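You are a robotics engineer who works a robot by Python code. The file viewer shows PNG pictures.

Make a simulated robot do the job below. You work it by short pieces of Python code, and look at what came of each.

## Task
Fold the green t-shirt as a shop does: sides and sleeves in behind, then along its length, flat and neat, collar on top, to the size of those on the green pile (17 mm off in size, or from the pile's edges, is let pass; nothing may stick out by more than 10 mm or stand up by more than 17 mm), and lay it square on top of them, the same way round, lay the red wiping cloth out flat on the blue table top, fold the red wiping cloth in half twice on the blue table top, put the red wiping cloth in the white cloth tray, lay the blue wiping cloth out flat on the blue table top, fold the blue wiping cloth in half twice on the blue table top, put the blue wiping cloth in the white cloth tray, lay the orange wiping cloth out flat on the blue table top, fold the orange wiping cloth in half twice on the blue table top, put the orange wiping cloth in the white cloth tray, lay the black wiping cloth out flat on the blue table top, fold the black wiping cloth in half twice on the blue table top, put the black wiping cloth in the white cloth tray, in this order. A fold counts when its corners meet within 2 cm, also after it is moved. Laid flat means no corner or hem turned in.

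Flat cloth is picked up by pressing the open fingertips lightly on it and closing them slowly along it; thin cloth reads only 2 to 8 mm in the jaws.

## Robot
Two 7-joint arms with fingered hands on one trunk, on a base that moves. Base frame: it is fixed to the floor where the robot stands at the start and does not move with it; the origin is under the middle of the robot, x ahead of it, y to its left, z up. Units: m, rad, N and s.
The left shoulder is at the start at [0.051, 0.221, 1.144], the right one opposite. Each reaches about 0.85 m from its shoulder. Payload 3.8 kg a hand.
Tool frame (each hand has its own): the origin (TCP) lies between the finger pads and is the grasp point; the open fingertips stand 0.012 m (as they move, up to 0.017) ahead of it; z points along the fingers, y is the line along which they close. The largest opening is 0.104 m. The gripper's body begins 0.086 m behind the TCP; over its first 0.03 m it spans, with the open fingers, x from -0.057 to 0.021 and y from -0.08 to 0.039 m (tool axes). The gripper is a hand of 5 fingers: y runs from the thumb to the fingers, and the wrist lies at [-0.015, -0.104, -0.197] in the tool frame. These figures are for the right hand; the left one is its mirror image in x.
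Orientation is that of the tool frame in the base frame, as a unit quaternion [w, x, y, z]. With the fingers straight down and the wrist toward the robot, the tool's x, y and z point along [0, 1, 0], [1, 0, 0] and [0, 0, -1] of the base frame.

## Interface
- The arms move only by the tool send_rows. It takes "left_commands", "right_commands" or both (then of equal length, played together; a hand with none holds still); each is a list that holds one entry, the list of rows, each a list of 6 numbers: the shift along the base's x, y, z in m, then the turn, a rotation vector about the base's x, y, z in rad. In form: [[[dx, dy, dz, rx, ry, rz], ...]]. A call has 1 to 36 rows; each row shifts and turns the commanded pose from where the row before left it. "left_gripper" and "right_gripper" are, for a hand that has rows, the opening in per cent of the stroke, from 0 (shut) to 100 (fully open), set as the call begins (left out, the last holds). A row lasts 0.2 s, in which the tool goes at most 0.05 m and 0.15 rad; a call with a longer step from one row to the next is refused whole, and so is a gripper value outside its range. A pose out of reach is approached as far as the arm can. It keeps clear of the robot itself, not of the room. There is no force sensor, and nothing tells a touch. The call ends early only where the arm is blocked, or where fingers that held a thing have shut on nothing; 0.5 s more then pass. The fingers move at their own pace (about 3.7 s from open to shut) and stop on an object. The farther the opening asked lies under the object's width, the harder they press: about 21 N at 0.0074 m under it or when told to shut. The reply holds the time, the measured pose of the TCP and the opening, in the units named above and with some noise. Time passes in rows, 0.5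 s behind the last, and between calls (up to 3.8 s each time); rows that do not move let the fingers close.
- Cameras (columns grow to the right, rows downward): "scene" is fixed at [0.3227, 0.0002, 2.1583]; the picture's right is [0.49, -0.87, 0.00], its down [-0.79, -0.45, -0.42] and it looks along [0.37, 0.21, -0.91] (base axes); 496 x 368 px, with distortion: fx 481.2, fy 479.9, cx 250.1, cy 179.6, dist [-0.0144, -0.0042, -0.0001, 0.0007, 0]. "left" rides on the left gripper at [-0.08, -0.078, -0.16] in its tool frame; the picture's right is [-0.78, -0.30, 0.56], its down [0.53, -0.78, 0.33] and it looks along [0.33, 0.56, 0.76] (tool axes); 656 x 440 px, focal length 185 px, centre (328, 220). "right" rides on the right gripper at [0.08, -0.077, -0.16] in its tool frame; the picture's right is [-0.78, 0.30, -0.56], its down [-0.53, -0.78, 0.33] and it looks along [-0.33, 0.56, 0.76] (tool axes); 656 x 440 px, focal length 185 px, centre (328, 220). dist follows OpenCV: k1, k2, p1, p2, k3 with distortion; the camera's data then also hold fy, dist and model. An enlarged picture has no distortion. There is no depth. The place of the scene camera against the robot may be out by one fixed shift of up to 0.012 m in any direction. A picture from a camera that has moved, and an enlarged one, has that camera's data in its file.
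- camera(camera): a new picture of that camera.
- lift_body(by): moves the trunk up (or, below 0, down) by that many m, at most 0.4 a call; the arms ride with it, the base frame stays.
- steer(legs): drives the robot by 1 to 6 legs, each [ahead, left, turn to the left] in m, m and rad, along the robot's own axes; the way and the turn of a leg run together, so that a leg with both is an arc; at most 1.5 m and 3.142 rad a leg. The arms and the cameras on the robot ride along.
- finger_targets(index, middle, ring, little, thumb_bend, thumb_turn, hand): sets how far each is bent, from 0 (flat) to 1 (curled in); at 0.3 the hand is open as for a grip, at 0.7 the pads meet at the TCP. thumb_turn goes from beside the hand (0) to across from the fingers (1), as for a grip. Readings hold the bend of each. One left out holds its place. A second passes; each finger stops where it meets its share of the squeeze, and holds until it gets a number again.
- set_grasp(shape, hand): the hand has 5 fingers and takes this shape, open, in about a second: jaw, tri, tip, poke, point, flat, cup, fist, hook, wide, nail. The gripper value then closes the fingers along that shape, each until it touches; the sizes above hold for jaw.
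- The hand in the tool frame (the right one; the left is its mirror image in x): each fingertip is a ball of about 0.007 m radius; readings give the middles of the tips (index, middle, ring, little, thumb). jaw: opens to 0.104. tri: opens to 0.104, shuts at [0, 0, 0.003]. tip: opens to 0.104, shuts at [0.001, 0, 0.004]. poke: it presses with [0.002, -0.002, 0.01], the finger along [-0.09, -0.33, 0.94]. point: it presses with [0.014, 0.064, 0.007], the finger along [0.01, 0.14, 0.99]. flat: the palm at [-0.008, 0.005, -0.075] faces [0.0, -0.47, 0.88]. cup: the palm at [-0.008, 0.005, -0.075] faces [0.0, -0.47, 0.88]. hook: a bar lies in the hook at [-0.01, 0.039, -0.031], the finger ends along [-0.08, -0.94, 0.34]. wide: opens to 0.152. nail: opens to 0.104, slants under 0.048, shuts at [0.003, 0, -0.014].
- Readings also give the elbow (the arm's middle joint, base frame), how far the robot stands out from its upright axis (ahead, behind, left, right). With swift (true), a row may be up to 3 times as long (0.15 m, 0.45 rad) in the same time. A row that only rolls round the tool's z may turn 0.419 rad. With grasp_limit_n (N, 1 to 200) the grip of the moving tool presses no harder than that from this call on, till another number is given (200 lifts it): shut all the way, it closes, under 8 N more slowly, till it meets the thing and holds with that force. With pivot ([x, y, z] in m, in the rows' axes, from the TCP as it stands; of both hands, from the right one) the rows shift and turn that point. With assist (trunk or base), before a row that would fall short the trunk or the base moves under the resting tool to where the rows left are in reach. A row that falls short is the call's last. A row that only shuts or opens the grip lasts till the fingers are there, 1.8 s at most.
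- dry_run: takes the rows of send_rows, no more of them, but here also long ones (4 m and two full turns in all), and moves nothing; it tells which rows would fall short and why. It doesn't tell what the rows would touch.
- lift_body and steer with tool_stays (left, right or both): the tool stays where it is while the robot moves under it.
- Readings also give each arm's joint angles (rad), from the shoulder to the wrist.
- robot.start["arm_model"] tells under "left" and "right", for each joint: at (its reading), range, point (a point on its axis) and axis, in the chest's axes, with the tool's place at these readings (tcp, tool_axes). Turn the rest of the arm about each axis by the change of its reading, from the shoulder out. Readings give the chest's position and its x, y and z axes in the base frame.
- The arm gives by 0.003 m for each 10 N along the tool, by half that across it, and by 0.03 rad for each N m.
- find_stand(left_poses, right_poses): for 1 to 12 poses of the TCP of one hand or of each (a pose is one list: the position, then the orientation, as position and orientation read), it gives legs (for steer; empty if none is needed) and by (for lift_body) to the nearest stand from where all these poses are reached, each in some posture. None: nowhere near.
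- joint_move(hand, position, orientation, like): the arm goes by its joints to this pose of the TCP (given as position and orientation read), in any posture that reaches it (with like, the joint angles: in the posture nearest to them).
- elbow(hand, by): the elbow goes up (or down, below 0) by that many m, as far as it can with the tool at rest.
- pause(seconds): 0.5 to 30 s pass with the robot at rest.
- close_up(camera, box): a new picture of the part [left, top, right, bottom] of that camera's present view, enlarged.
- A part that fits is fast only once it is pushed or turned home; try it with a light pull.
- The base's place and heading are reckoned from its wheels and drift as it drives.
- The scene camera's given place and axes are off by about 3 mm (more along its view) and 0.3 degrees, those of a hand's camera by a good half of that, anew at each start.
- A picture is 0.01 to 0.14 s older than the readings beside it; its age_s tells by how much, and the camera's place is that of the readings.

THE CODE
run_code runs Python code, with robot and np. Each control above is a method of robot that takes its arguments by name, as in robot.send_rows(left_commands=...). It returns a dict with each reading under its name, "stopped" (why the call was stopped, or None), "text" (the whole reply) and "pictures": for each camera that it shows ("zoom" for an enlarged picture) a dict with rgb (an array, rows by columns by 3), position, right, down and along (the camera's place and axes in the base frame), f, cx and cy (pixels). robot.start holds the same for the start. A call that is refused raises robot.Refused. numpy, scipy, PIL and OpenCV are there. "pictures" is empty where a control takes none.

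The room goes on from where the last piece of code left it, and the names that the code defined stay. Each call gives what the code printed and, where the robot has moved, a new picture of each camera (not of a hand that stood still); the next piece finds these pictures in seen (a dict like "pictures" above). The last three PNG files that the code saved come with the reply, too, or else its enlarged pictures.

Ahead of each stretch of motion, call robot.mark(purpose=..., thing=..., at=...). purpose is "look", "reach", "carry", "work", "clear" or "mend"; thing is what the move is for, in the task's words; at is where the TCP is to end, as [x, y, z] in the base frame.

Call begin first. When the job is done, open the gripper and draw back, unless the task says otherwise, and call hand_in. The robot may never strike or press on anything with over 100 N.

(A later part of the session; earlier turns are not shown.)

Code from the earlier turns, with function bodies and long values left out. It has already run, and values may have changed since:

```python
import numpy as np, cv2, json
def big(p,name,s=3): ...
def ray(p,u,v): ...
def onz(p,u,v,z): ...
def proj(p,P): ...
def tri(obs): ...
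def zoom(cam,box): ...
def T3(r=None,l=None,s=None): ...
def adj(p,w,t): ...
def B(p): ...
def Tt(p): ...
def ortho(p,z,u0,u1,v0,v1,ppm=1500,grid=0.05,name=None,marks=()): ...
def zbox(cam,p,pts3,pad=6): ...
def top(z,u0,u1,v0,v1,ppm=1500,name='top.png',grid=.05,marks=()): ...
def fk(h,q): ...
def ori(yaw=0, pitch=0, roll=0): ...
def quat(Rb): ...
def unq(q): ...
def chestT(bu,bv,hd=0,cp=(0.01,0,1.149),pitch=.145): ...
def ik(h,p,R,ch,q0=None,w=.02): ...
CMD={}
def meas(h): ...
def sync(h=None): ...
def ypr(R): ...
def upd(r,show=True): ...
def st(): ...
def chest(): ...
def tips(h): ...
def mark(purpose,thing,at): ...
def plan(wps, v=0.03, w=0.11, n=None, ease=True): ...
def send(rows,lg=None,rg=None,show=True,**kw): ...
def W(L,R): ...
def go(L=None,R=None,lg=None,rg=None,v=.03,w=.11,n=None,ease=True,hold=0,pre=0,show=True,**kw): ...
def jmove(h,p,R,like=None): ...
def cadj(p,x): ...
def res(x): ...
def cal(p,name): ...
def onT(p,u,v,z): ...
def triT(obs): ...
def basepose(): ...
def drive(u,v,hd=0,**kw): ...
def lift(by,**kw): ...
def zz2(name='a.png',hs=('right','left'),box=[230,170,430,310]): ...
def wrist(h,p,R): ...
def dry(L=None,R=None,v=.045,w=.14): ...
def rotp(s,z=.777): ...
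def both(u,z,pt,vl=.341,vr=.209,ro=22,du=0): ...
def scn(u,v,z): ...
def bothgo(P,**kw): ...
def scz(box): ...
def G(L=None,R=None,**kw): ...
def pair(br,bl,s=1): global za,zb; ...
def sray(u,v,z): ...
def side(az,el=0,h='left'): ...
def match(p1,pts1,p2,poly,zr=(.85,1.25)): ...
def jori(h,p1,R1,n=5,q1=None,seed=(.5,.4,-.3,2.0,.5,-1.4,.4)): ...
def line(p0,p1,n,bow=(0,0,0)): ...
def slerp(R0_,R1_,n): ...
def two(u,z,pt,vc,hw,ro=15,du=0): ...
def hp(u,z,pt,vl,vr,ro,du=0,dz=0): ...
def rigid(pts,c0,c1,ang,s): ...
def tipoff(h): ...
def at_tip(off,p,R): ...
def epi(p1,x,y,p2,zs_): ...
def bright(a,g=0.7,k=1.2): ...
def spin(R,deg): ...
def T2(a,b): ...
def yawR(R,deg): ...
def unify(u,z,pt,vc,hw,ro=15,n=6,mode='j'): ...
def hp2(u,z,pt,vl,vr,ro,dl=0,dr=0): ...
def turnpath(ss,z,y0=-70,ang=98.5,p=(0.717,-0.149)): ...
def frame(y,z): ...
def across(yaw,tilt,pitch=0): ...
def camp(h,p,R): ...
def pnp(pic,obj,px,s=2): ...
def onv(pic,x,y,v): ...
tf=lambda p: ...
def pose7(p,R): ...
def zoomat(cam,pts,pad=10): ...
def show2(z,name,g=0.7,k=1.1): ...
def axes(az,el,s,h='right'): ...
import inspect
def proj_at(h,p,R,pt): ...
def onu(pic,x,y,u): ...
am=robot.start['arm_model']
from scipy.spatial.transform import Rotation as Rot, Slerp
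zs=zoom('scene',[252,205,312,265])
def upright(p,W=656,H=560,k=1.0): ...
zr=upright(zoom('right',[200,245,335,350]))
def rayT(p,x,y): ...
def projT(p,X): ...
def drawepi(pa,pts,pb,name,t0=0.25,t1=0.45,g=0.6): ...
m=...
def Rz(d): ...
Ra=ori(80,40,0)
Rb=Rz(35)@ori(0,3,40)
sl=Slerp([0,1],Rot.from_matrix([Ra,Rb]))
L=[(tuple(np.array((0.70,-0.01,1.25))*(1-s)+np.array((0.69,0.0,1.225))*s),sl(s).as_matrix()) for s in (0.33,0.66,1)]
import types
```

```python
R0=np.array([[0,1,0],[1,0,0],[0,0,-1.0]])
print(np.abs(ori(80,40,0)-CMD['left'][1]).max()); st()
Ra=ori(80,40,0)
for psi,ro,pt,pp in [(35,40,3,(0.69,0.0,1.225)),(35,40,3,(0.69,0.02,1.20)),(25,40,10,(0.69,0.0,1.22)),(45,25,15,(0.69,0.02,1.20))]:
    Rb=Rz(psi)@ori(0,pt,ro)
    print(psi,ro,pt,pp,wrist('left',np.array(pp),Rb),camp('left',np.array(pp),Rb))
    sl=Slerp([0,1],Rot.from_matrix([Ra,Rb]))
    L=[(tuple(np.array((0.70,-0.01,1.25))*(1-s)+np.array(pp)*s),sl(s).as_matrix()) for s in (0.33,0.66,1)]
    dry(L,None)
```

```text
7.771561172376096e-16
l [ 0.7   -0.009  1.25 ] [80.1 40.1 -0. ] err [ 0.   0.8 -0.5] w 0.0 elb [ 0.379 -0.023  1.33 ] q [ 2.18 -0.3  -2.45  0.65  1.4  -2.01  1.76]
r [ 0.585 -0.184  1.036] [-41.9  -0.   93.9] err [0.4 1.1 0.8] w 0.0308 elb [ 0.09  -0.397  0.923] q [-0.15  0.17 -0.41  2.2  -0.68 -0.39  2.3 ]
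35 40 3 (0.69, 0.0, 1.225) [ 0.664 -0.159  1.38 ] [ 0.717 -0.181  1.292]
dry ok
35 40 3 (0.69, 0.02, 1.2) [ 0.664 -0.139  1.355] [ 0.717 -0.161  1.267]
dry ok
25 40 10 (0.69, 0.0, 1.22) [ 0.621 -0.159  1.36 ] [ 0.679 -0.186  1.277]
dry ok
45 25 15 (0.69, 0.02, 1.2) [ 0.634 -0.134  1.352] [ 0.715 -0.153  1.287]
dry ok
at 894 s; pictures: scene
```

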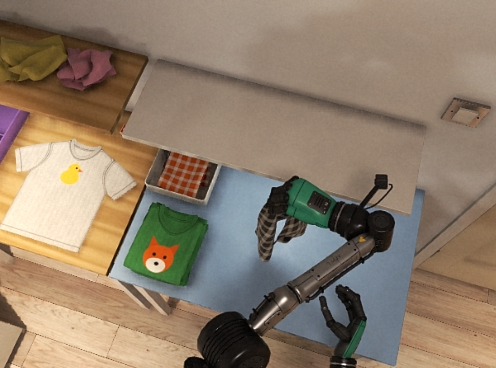

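```python
Rb=Rz(36)@ori(0,3,40); pp=(0.69,0.01,1.215)
sl=Slerp([0,1],Rot.from_matrix([Ra,Rb]))
L=[(tuple(np.array((0.70,-0.01,1.25))*(1-s)+np.array(pp)*s),sl(s).as_matrix()) for s in (0.33,0.66,1)]
mark('work','black wiping cloth',pp)
G(L,None,v=0.012,w=0.07,hold=8)
zr=upright(zoom('right',[170,215,345,365]),k=0.9); show2(zr,'zr.png',0.5,1.3)
zs=zoomat('scene',[(0.69,0.01,1.22),(0.60,0.08,1.0),(0.76,-0.09,0.95),(0.60,-0.09,0.95),(0.76,0.08,1.0)],pad=4); show2(zs,'zs.png',0.6,1.2)
```

```text
dry ok
l [0.69  0.011 1.215] [36.1  3.3 39.6] err [ 0.1  1.2 -0.1] w 0.0 elb [0.402 0.042 1.317] q [ 2.05 -0.04 -1.86  0.7   1.11 -2.    0.84]
r [ 0.586 -0.184  1.036] [-41.9  -0.   93.9] err [0.5 1.  0.8] w 0.0308 elb [ 0.09  -0.4    0.923] q [-0.15  0.17 -0.41  2.2  -0.69 -0.39  2.31]
at 900 s; pictures: scene, left, zr.png, zs.png
```

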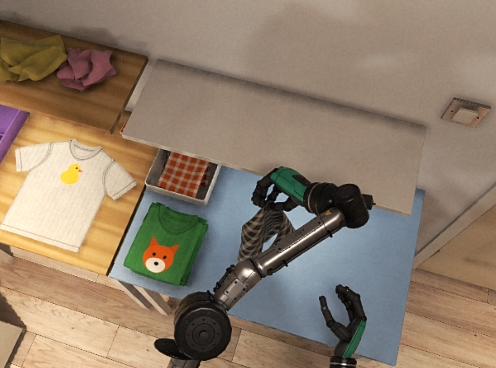

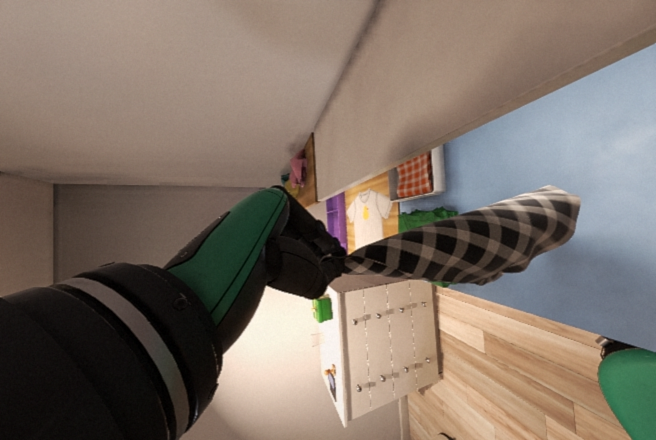

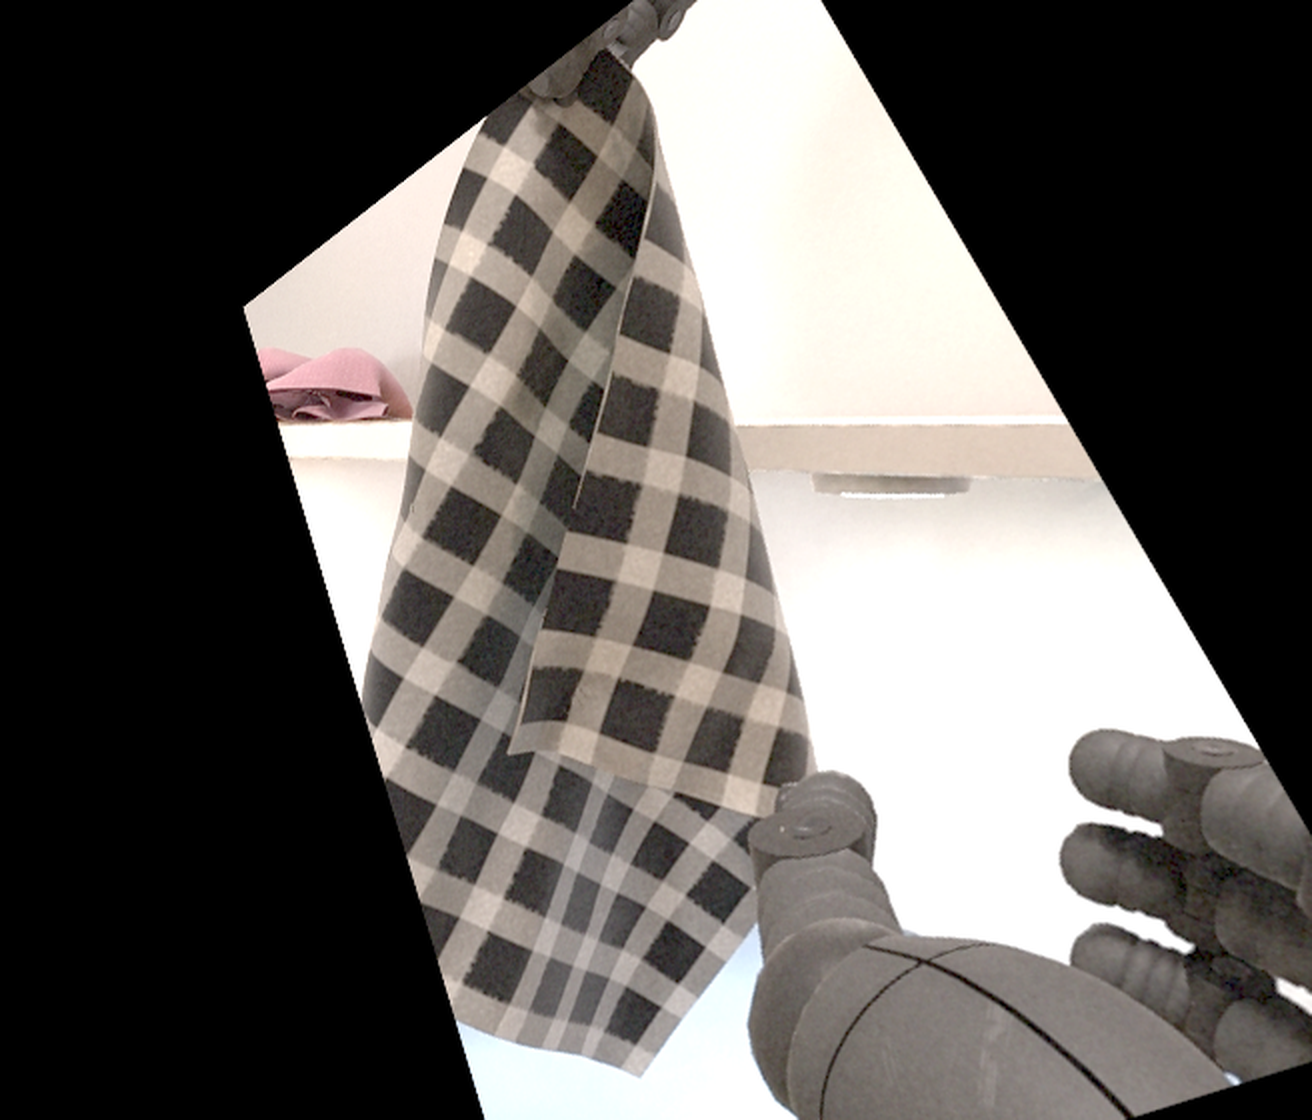

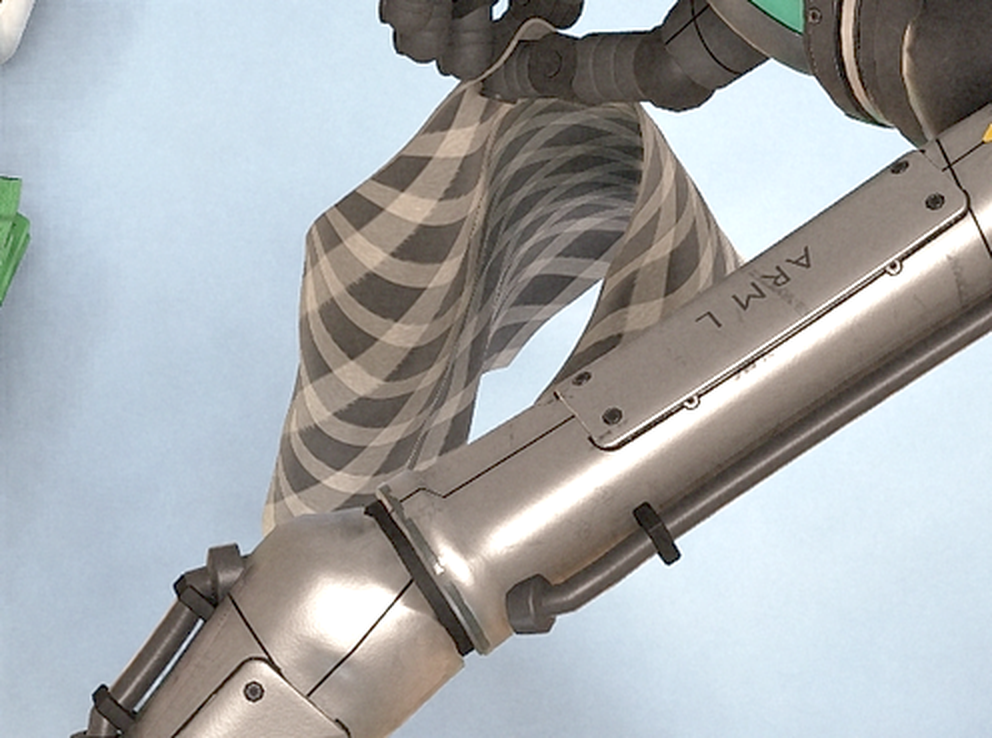

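```python
zl=zoom('left',[430,225,560,305]); 
zr=upright(zoom('right',[225,255,345,345]),k=1.0); show2(zr,'zr.png',0.5,1.3)
show2(zl,'zl.png',0.5,1.3)
```

```text
at 903 s; pictures: zr.png, zl.png
```

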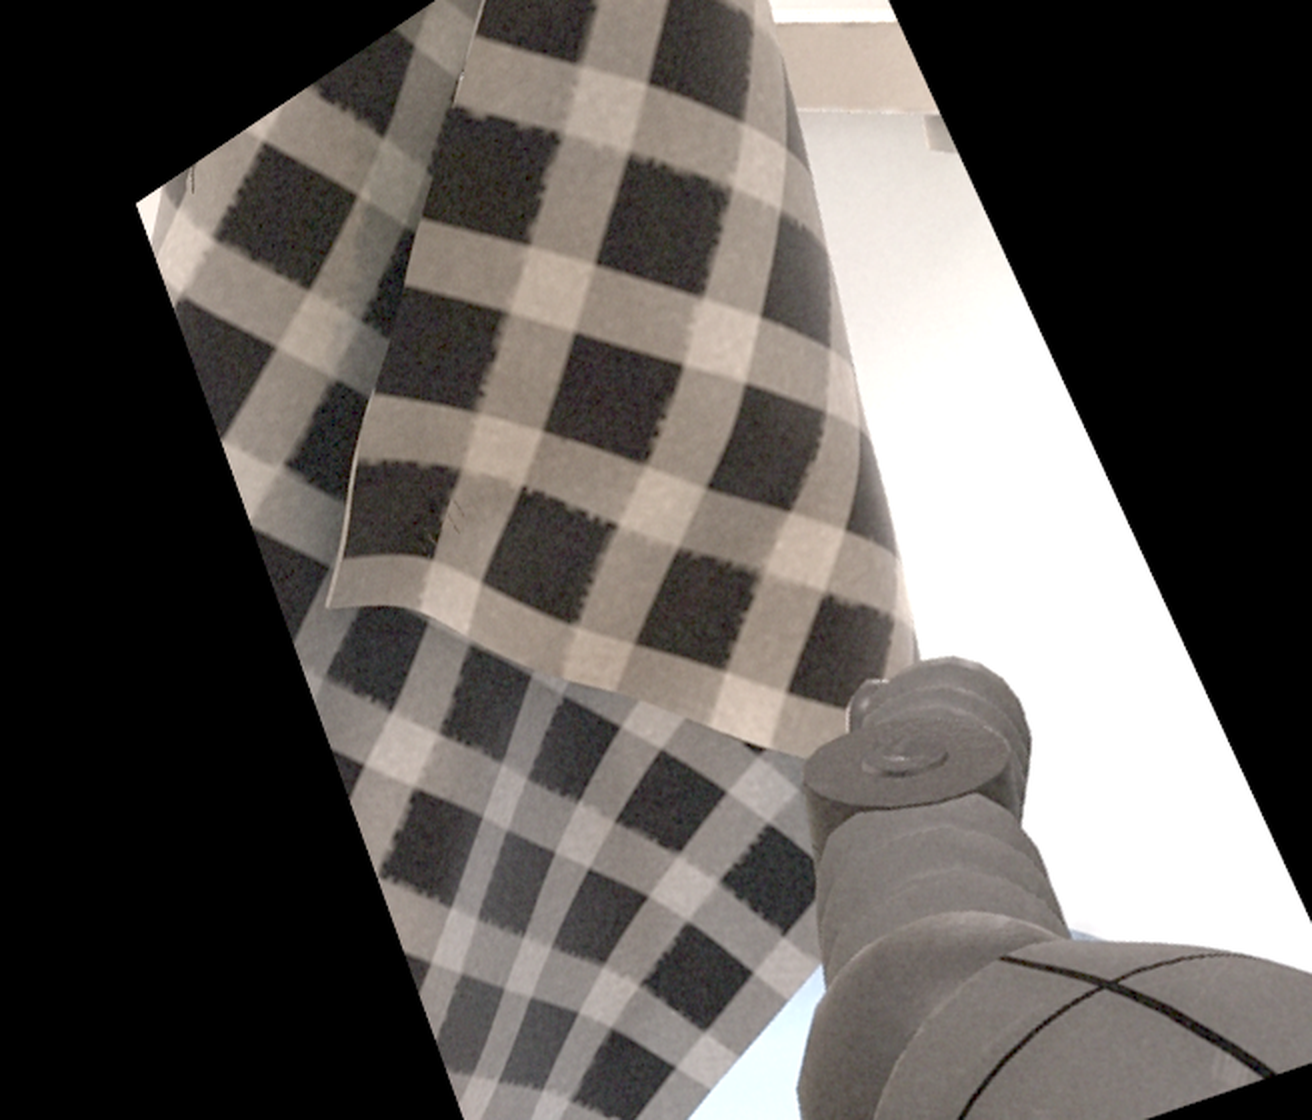

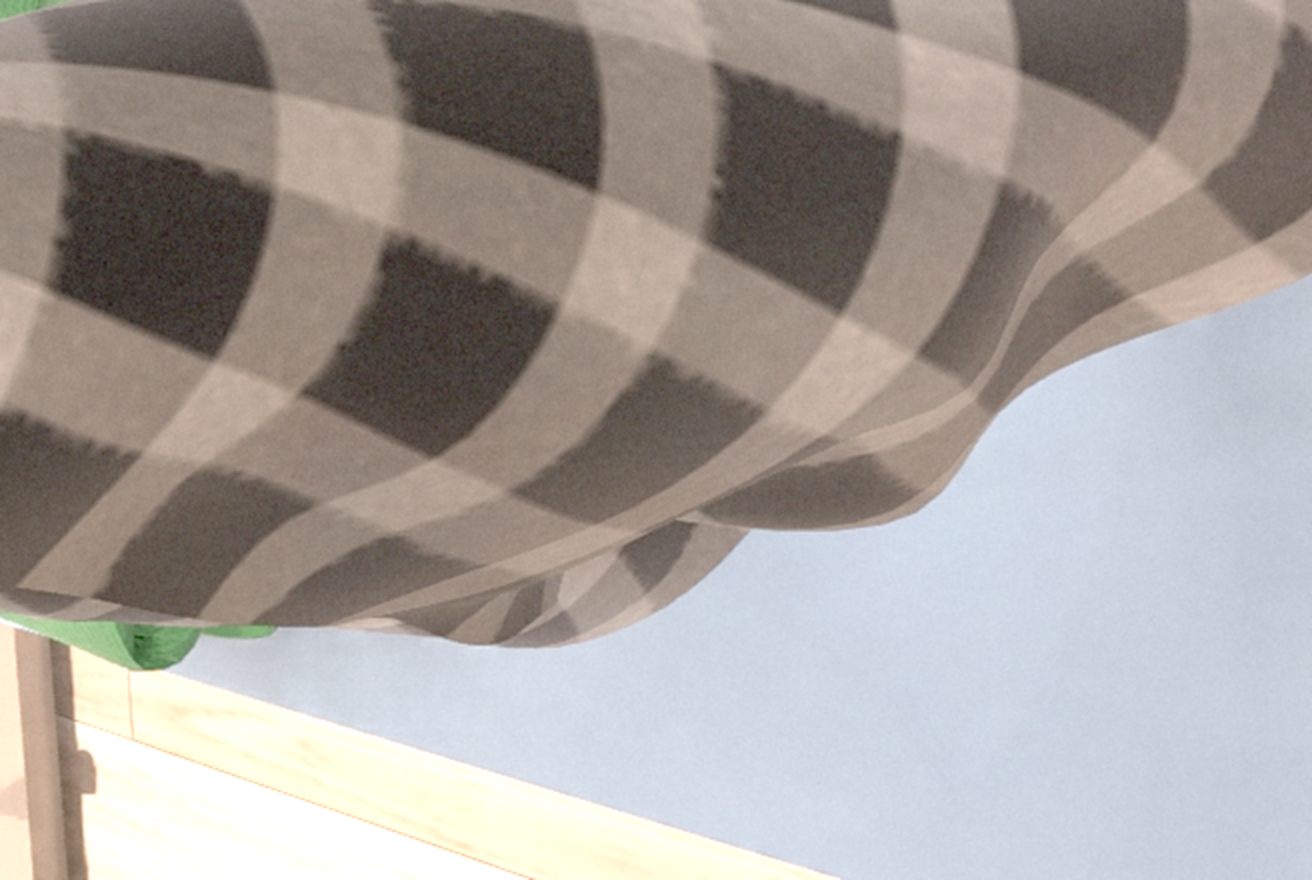

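```python
zs=zoomat('scene',[(0.69,0.01,1.15),(0.62,0.05,1.0),(0.73,-0.07,0.98),(0.62,-0.07,0.98),(0.73,0.05,1.0)],pad=3)
pts=[(328,607),(343,558),(355,463),(371,394),(405,285),(420,220),(452,108),(477,36),(420,612),(467,635),(563,680)]
drawepi(zr,pts,zs,'zs.png',0.28,0.42)
P2=17.5; 
obj=[(0,0),(0,10.5),(0,29.5),(0,40),(0,59),(0,69.5),(18.5,10.5),(29,10.5),(18.5,29.5),(29,29.5),(18.5,40),(29,40),(18.5,59),(29,59),(18.5,69.5),(29,69.5),(48,40),(48,59),(48,69.5),(48,10.5)]
px=[(328,607),(343,558),(355,463),(371,394),(405,285),(420,220),(430,560),(483,582),(460,468),(524,488),(477,412),(542,432),(503,312),(574,334),(528,242),(598,263),(643,460),(681,364),(704,297),(581,621)]
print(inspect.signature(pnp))
try:
    print(pnp(zr,[(a/1000,b/1000) for a,b in obj],px))
except Exception as e: print('err',e)
```

```text
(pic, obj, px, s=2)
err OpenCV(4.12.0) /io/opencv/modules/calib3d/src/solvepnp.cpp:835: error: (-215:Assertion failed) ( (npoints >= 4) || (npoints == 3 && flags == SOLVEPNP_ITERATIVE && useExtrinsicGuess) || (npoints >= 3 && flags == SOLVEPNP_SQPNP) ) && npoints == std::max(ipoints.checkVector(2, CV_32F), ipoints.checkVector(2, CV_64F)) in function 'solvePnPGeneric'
at 903 s; pictures: zs.png
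```

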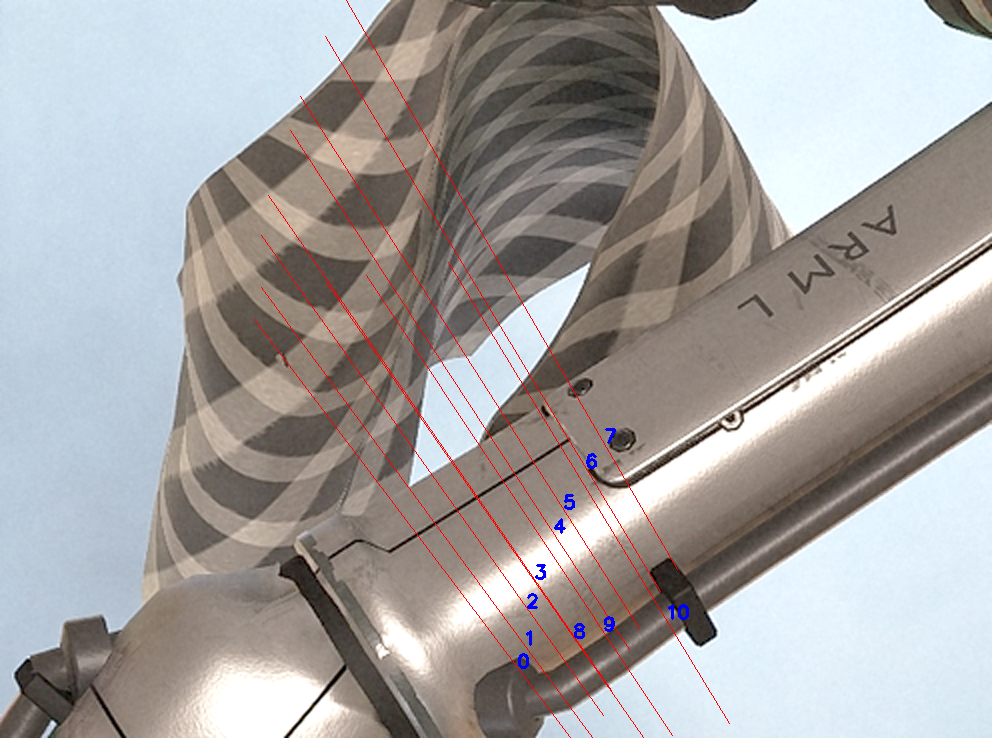

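```python
for a,b in [((405,285),(486,423)),((420,220),(503,401)),((452,108),(535,368)),((477,36),(553,345))]:
    print(a,triT([(zr,a[0]/2,a[1]/2),(zs,b[0]/2,b[1]/2)]))
print(pnp(zr,[(a/1000,b/1000,0) for a,b in obj],px))
for q in [(410,485),(428,368),(345,515)]:
    print(q,[np.round(onT(zs,q[0]/2,q[1]/2,zz),3) for zz in (0.92,0.96,1.0,1.05)])
c_,d_=rayT(zr,328/2,607/2); print([np.round(c_+d_*t,3) for t in (0.33,0.34,0.35,0.36)])
```

```text
(405, 285) (array([ 0.645, -0.012,  1.055]), [array([ 1.1, -0.2]), array([-0.8,  0.5])])
(420, 220) (array([ 0.647, -0.014,  1.066]), [array([ 2.2, -0.5]), array([-1.5,  0.9])])
(452, 108) (array([ 0.65 , -0.019,  1.084]), [array([ 2.6, -0.5]), array([-1.8,  1. ])])
(477, 36) (array([ 0.653, -0.022,  1.095]), [array([ 1.4, -0.3]), array([-1. ,  0.5])])
[(array([0.631, 0.   , 0.999]), array([[ 0.787,  0.213, -0.579],
       [-0.539, -0.221, -0.813],
       [-0.301,  0.952, -0.059]]), 3.5331340339355997), (array([ 0.627, -0.004,  1.001]), array([[ 0.45 ,  0.504, -0.737],
       [-0.871,  0.067, -0.486],
       [-0.196,  0.861,  0.47 ]]), 4.345828217489575)]
(410, 485) [array([0.666, 0.008, 0.92 ]), array([0.655, 0.006, 0.96 ]), array([0.644, 0.003, 1.   ]), array([0.629, 0.   , 1.05 ])]
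(428, 368) [array([0.695, 0.012, 0.92 ]), array([0.683, 0.01 , 0.96 ]), array([0.67 , 0.007, 1.   ]), array([0.655, 0.004, 1.05 ])]
(345, 515) [array([0.655, 0.021, 0.92 ]), array([0.644, 0.018, 0.96 ]), array([0.633, 0.015, 1.   ]), array([0.619, 0.011, 1.05 ])]
[array([ 0.621, -0.016,  1.006]), array([ 0.627, -0.009,  1.003]), array([ 0.633, -0.002,  1.   ]), array([0.639, 0.005, 0.997])]
at 903 s; pictures: none, as the robot has not moved
```

```python
R=[((0.588,-0.135,1.06),side(36,4,'right')),((0.597,-0.08,1.083),side(24,4,'right')),((0.612,-0.040,1.095),side(15,4,'right'))]
R2=[((0.676,-0.035,1.095),side(15,4,'right')),((0.665,-0.05,1.024),side(15,4,'right'))]
print(dry(None,R+R2))
mark('reach','black wiping cloth',(0.612,-0.04,1.095))
G(None,R,rg=45,v=0.018,w=0.09)
print(tips('right'))
zr=upright(zoom('right',[240,160,430,340]),k=1.0); show2(zr,'zr.png',0.5,1.3)
zs=zoomat('scene',[(0.69,0.01,1.15),(0.60,0.05,1.0),(0.73,-0.09,0.98),(0.60,-0.09,1.1),(0.73,0.05,1.0)],pad=3); show2(zs,'zs.png',0.6,1.2)
```

```text
right hand would fall short: row 6 (row 6: the arm would meet the robot's body; short by 0.008 m and 0.035 rad; the last pose is in reach with the trunk moved by -0.05 m; with assist the robot looks for a place from which the rows are in reach)
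False
dry ok
l [0.691 0.011 1.215] [36.1  3.3 39.6] err [ 0.5  1.4 -0.2] w 0.0 elb [0.402 0.042 1.317] q [ 2.05 -0.04 -1.86  0.7   1.11 -2.    0.84]
r [ 0.612 -0.038  1.095] [-74.8   0.1  94.1] err [0.3 1.5 0.3] w 0.0434 elb [ 0.277 -0.281  0.971] q [ 0.58 -0.18 -1.1   1.58 -1.24 -1.58  2.8 ]
[[ 0.623 -0.066  1.101]
 [ 0.624 -0.067  1.085]
 [ 0.622 -0.068  1.068]
 [ 0.613 -0.073  1.052]
 [ 0.607 -0.007  1.096]]
at 907 s; pictures: scene, right, zr.png, zs.png
```

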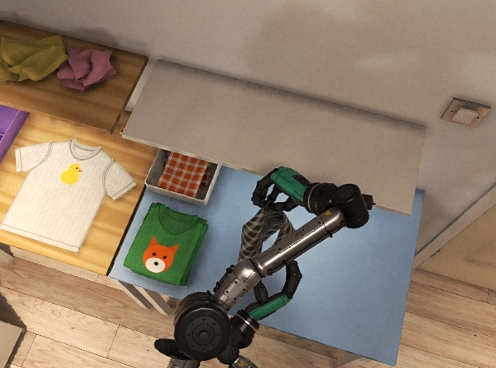

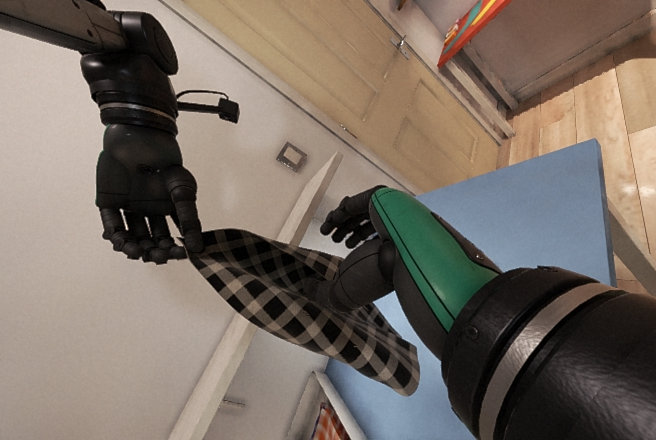

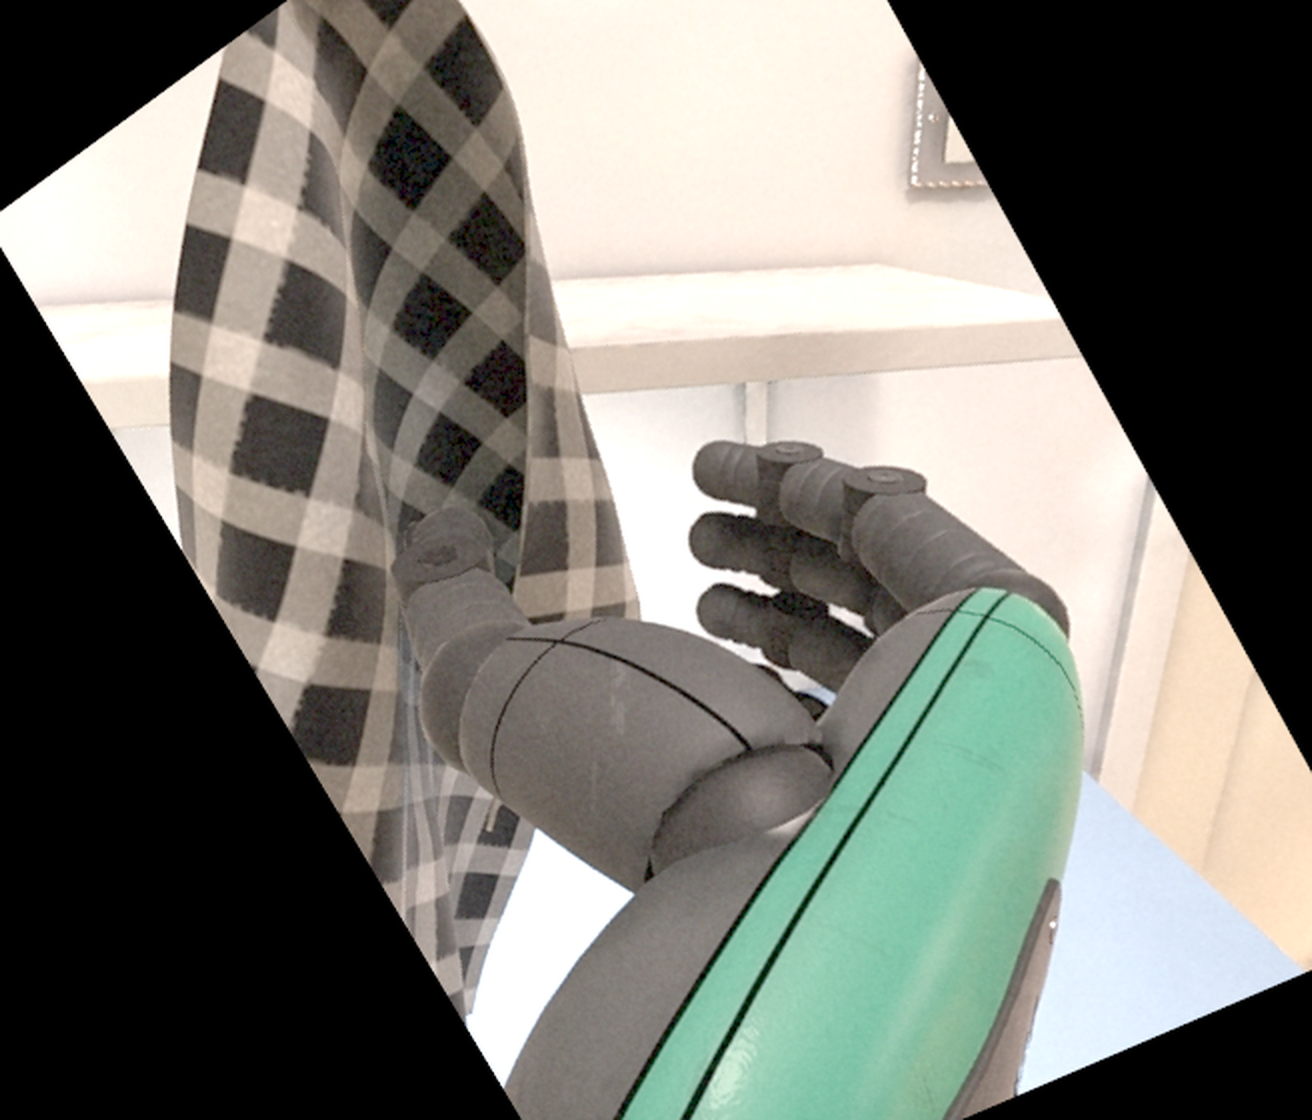

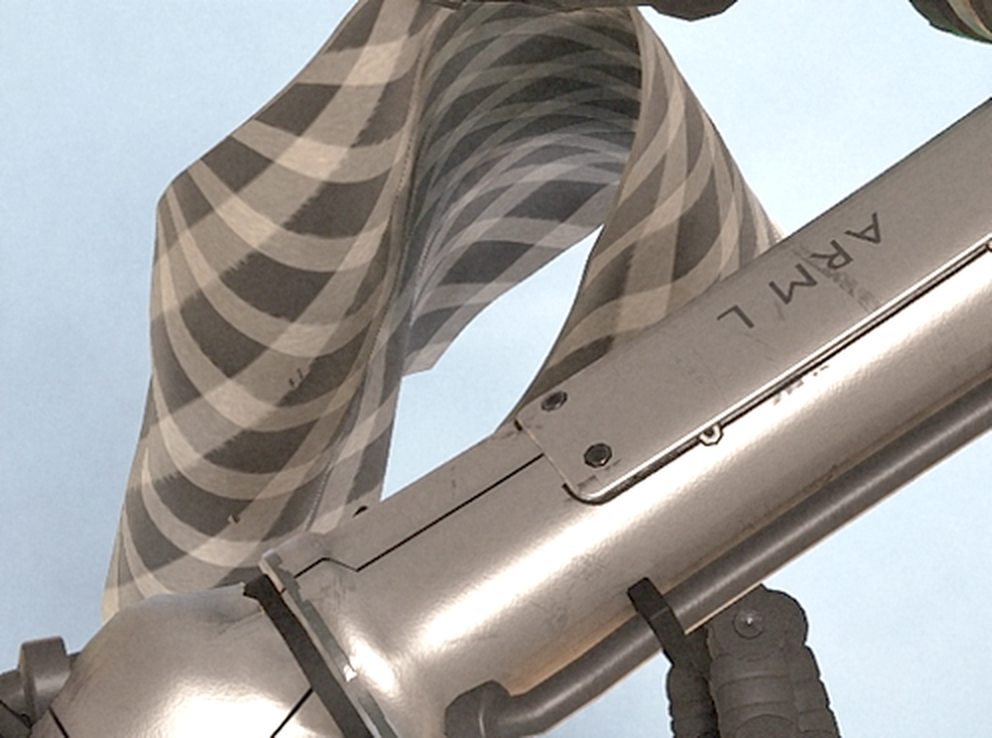

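```python
def raymeet(c1,d1,c2,d2):
    t=np.linalg.lstsq(np.array([d1,-d2]).T,c2-c1,rcond=None)[0]
    return np.round((c1+d1*t[0]+c2+d2*t[1])/2,4),round(np.linalg.norm(c1+d1*t[0]-c2-d2*t[1])*1000,1)
cc,dd=rayT(zr,487/2,830/2); print(raymeet(c_,d_,cc,dd),[np.round(cc+dd*t,3) for t in (0.24,0.25,0.26,0.27,0.28)])
for a,b in [((527,457),(577,300)),((523,500),(563,330)),((517,572),(540,385))]:
    print(triT([(zr,a[0]/2,a[1]/2),(zs,b[0]/2,b[1]/2)]))
S=lambda az:side(az,4,'right')
Lh=CMD['left'][1]
print('A'); dry(None,[((0.674,-0.038,1.095),S(17)),((0.665,-0.05,1.03),S(26))])
print('B'); dry([((0.69,0.011,1.215),Lh),((0.69,0.011,1.28),Lh)],[((0.674,-0.038,1.095),S(17)),((0.665,-0.05,1.09),S(18))])
print('C'); dry([((0.69,0.011,1.215),Lh),((0.69,0.011,1.245),Lh)],[((0.674,-0.038,1.095),S(17)),((0.665,-0.05,1.055),S(20))])
```

```text
(array([ 0.63 , -0.008,  1.004]), np.float64(5.2)) [array([ 0.62 , -0.009,  1.015]), array([ 0.628, -0.009,  1.009]), array([ 0.636, -0.009,  1.003]), array([ 0.644, -0.009,  0.997]), array([ 0.651, -0.009,  0.99 ])]
(array([ 0.667, -0.028,  1.096]), [array([1.1, 0. ]), array([-1.4, -0.6])])
(array([ 0.664, -0.027,  1.085]), [array([1.6, 0. ]), array([-2. , -0.9])])
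(array([ 0.657, -0.024,  1.068]), [array([2.8, 0. ]), array([-3.4, -1.4])])
A
dry ok
B
dry ok
C
dry ok
at 907 s; pictures: scene
```

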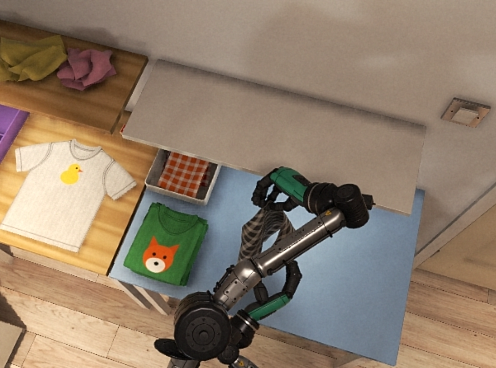

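```python
R=[((0.65,-0.038,1.088),S(16)),((0.677,-0.040,1.075),S(18)),((0.676,-0.046,1.05),S(22)),((0.671,-0.051,1.027),S(25))]
mark('reach','black wiping cloth',(0.671,-0.051,1.027))
G(None,R,v=0.009,w=0.06,hold=3)
print(tips('right'))
zr=upright(zoom('right',[265,195,405,335]),k=1.1); show2(zr,'zr.png',0.5,1.3)
zs=zoomat('scene',[(0.69,0.01,1.15),(0.60,0.05,1.0),(0.73,-0.09,0.98),(0.60,-0.09,1.1),(0.73,0.05,1.0)],pad=3); show2(zs,'zs.png',0.6,1.2)
zl=zoom('left',[440,215,600,335]); show2(zl,'zl.png',0.5,1.3)
```

```text
dry ok
l [0.69  0.011 1.215] [36.1  3.3 39.6] err [ 0.3  1.2 -0.2] w 0.0 elb [0.402 0.042 1.317] q [ 2.05 -0.04 -1.86  0.7   1.11 -2.    0.84]
r [ 0.671 -0.05   1.027] [-64.8   0.   93.9] err [-0.1  1.5  0.4] w 0.0434 elb [ 0.287 -0.323  0.967] q [ 0.6  -0.04 -1.07  1.47 -1.13 -1.3   3.01]
[[ 0.687 -0.075  1.034]
 [ 0.688 -0.075  1.017]
 [ 0.686 -0.076  1.   ]
 [ 0.678 -0.083  0.984]
 [ 0.661 -0.019  1.028]]
at 911 s; pictures: scene, right, zr.png, zs.png, zl.png
```

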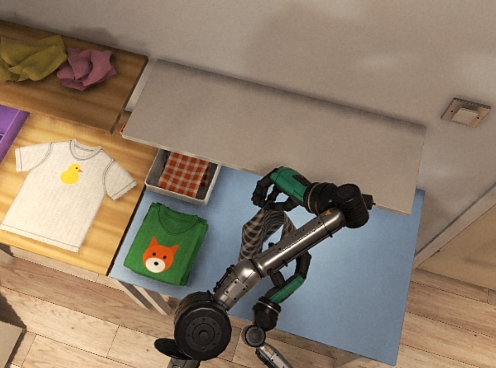

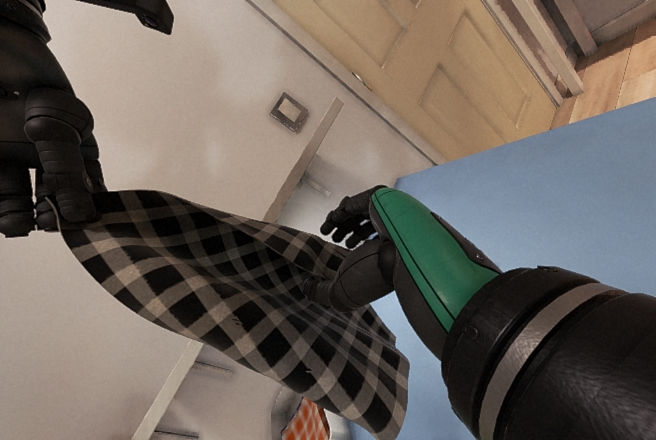

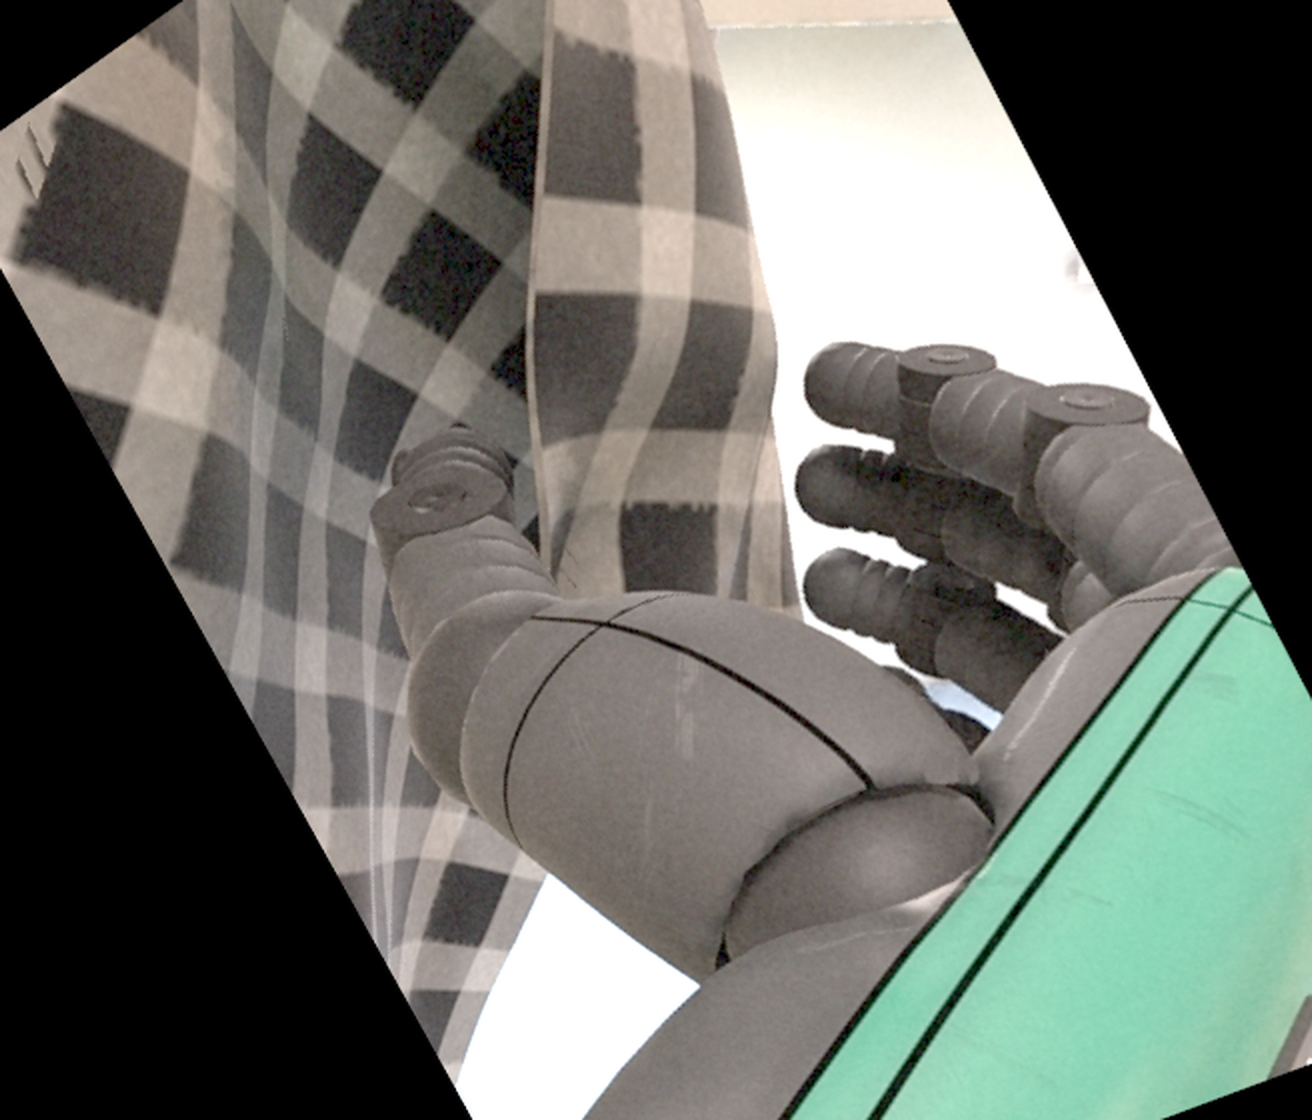

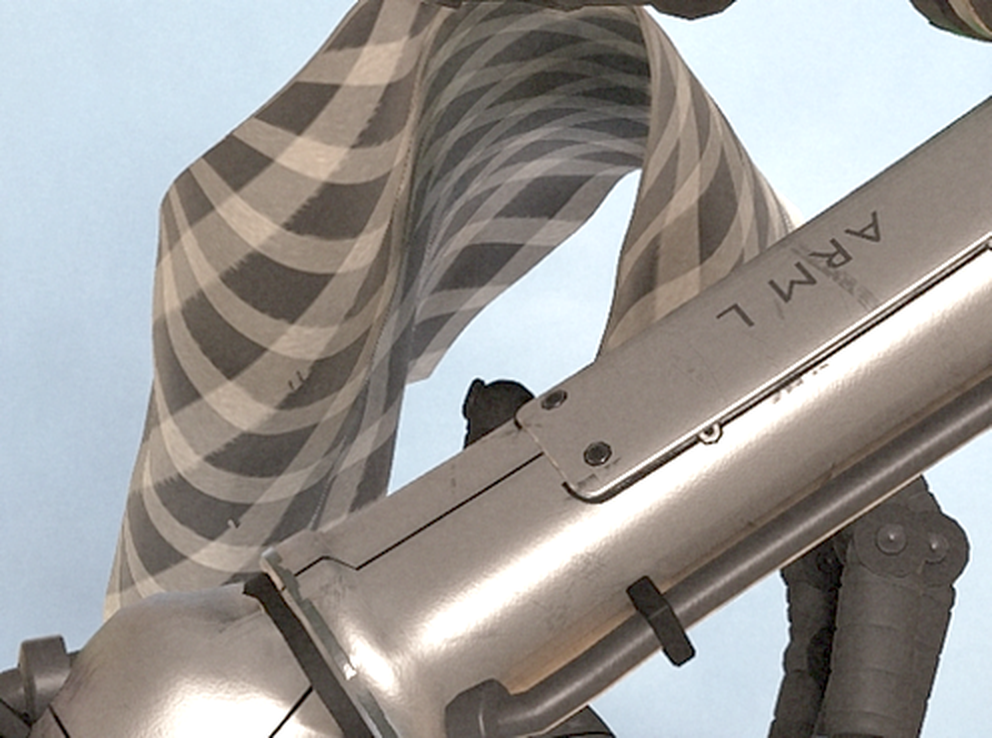

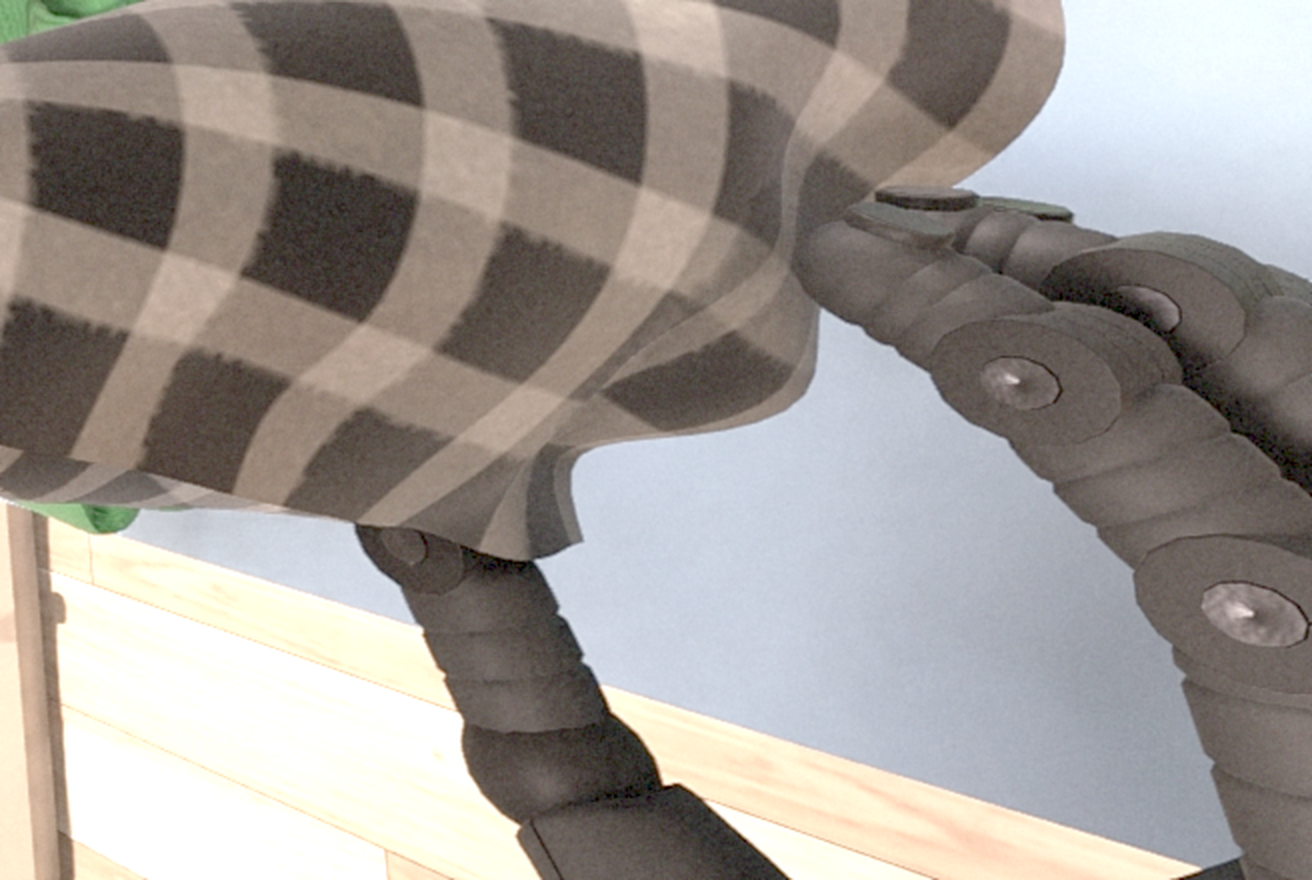

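```python
mark('work','black wiping cloth',(0.668,-0.054,1.026))
go(R=[((0.668,-0.054,1.026),S(26))],rg=0,n=8,ease=False,hold=3)
print(tips('right'))
zr=upright(zoom('right',[275,195,395,315]),k=1.1); show2(zr,'zr.png',0.5,1.3)
zl=zoom('left',[470,215,610,325]); show2(zl,'zl.png',0.5,1.3)
```

```text
l [0.69  0.011 1.215] [36.1  3.3 39.6] err [ 0.2  1.1 -0.2] w 0.0 elb [0.402 0.042 1.317] q [ 2.05 -0.04 -1.86  0.7   1.11 -2.    0.84]
r [ 0.668 -0.052  1.026] [-63.8  -0.1  93.8] err [0.1 1.6 0.3] w 0.0 elb [ 0.285 -0.331  0.964] q [ 0.59 -0.02 -1.07  1.5  -1.13 -1.28  3.  ]
[[ 0.675 -0.056  1.032]
 [ 0.673 -0.05   1.014]
 [ 0.669 -0.051  0.998]
 [ 0.661 -0.059  0.983]
 [ 0.669 -0.046  1.026]]
at 914 s; pictures: scene, right, zr.png, zl.png
```

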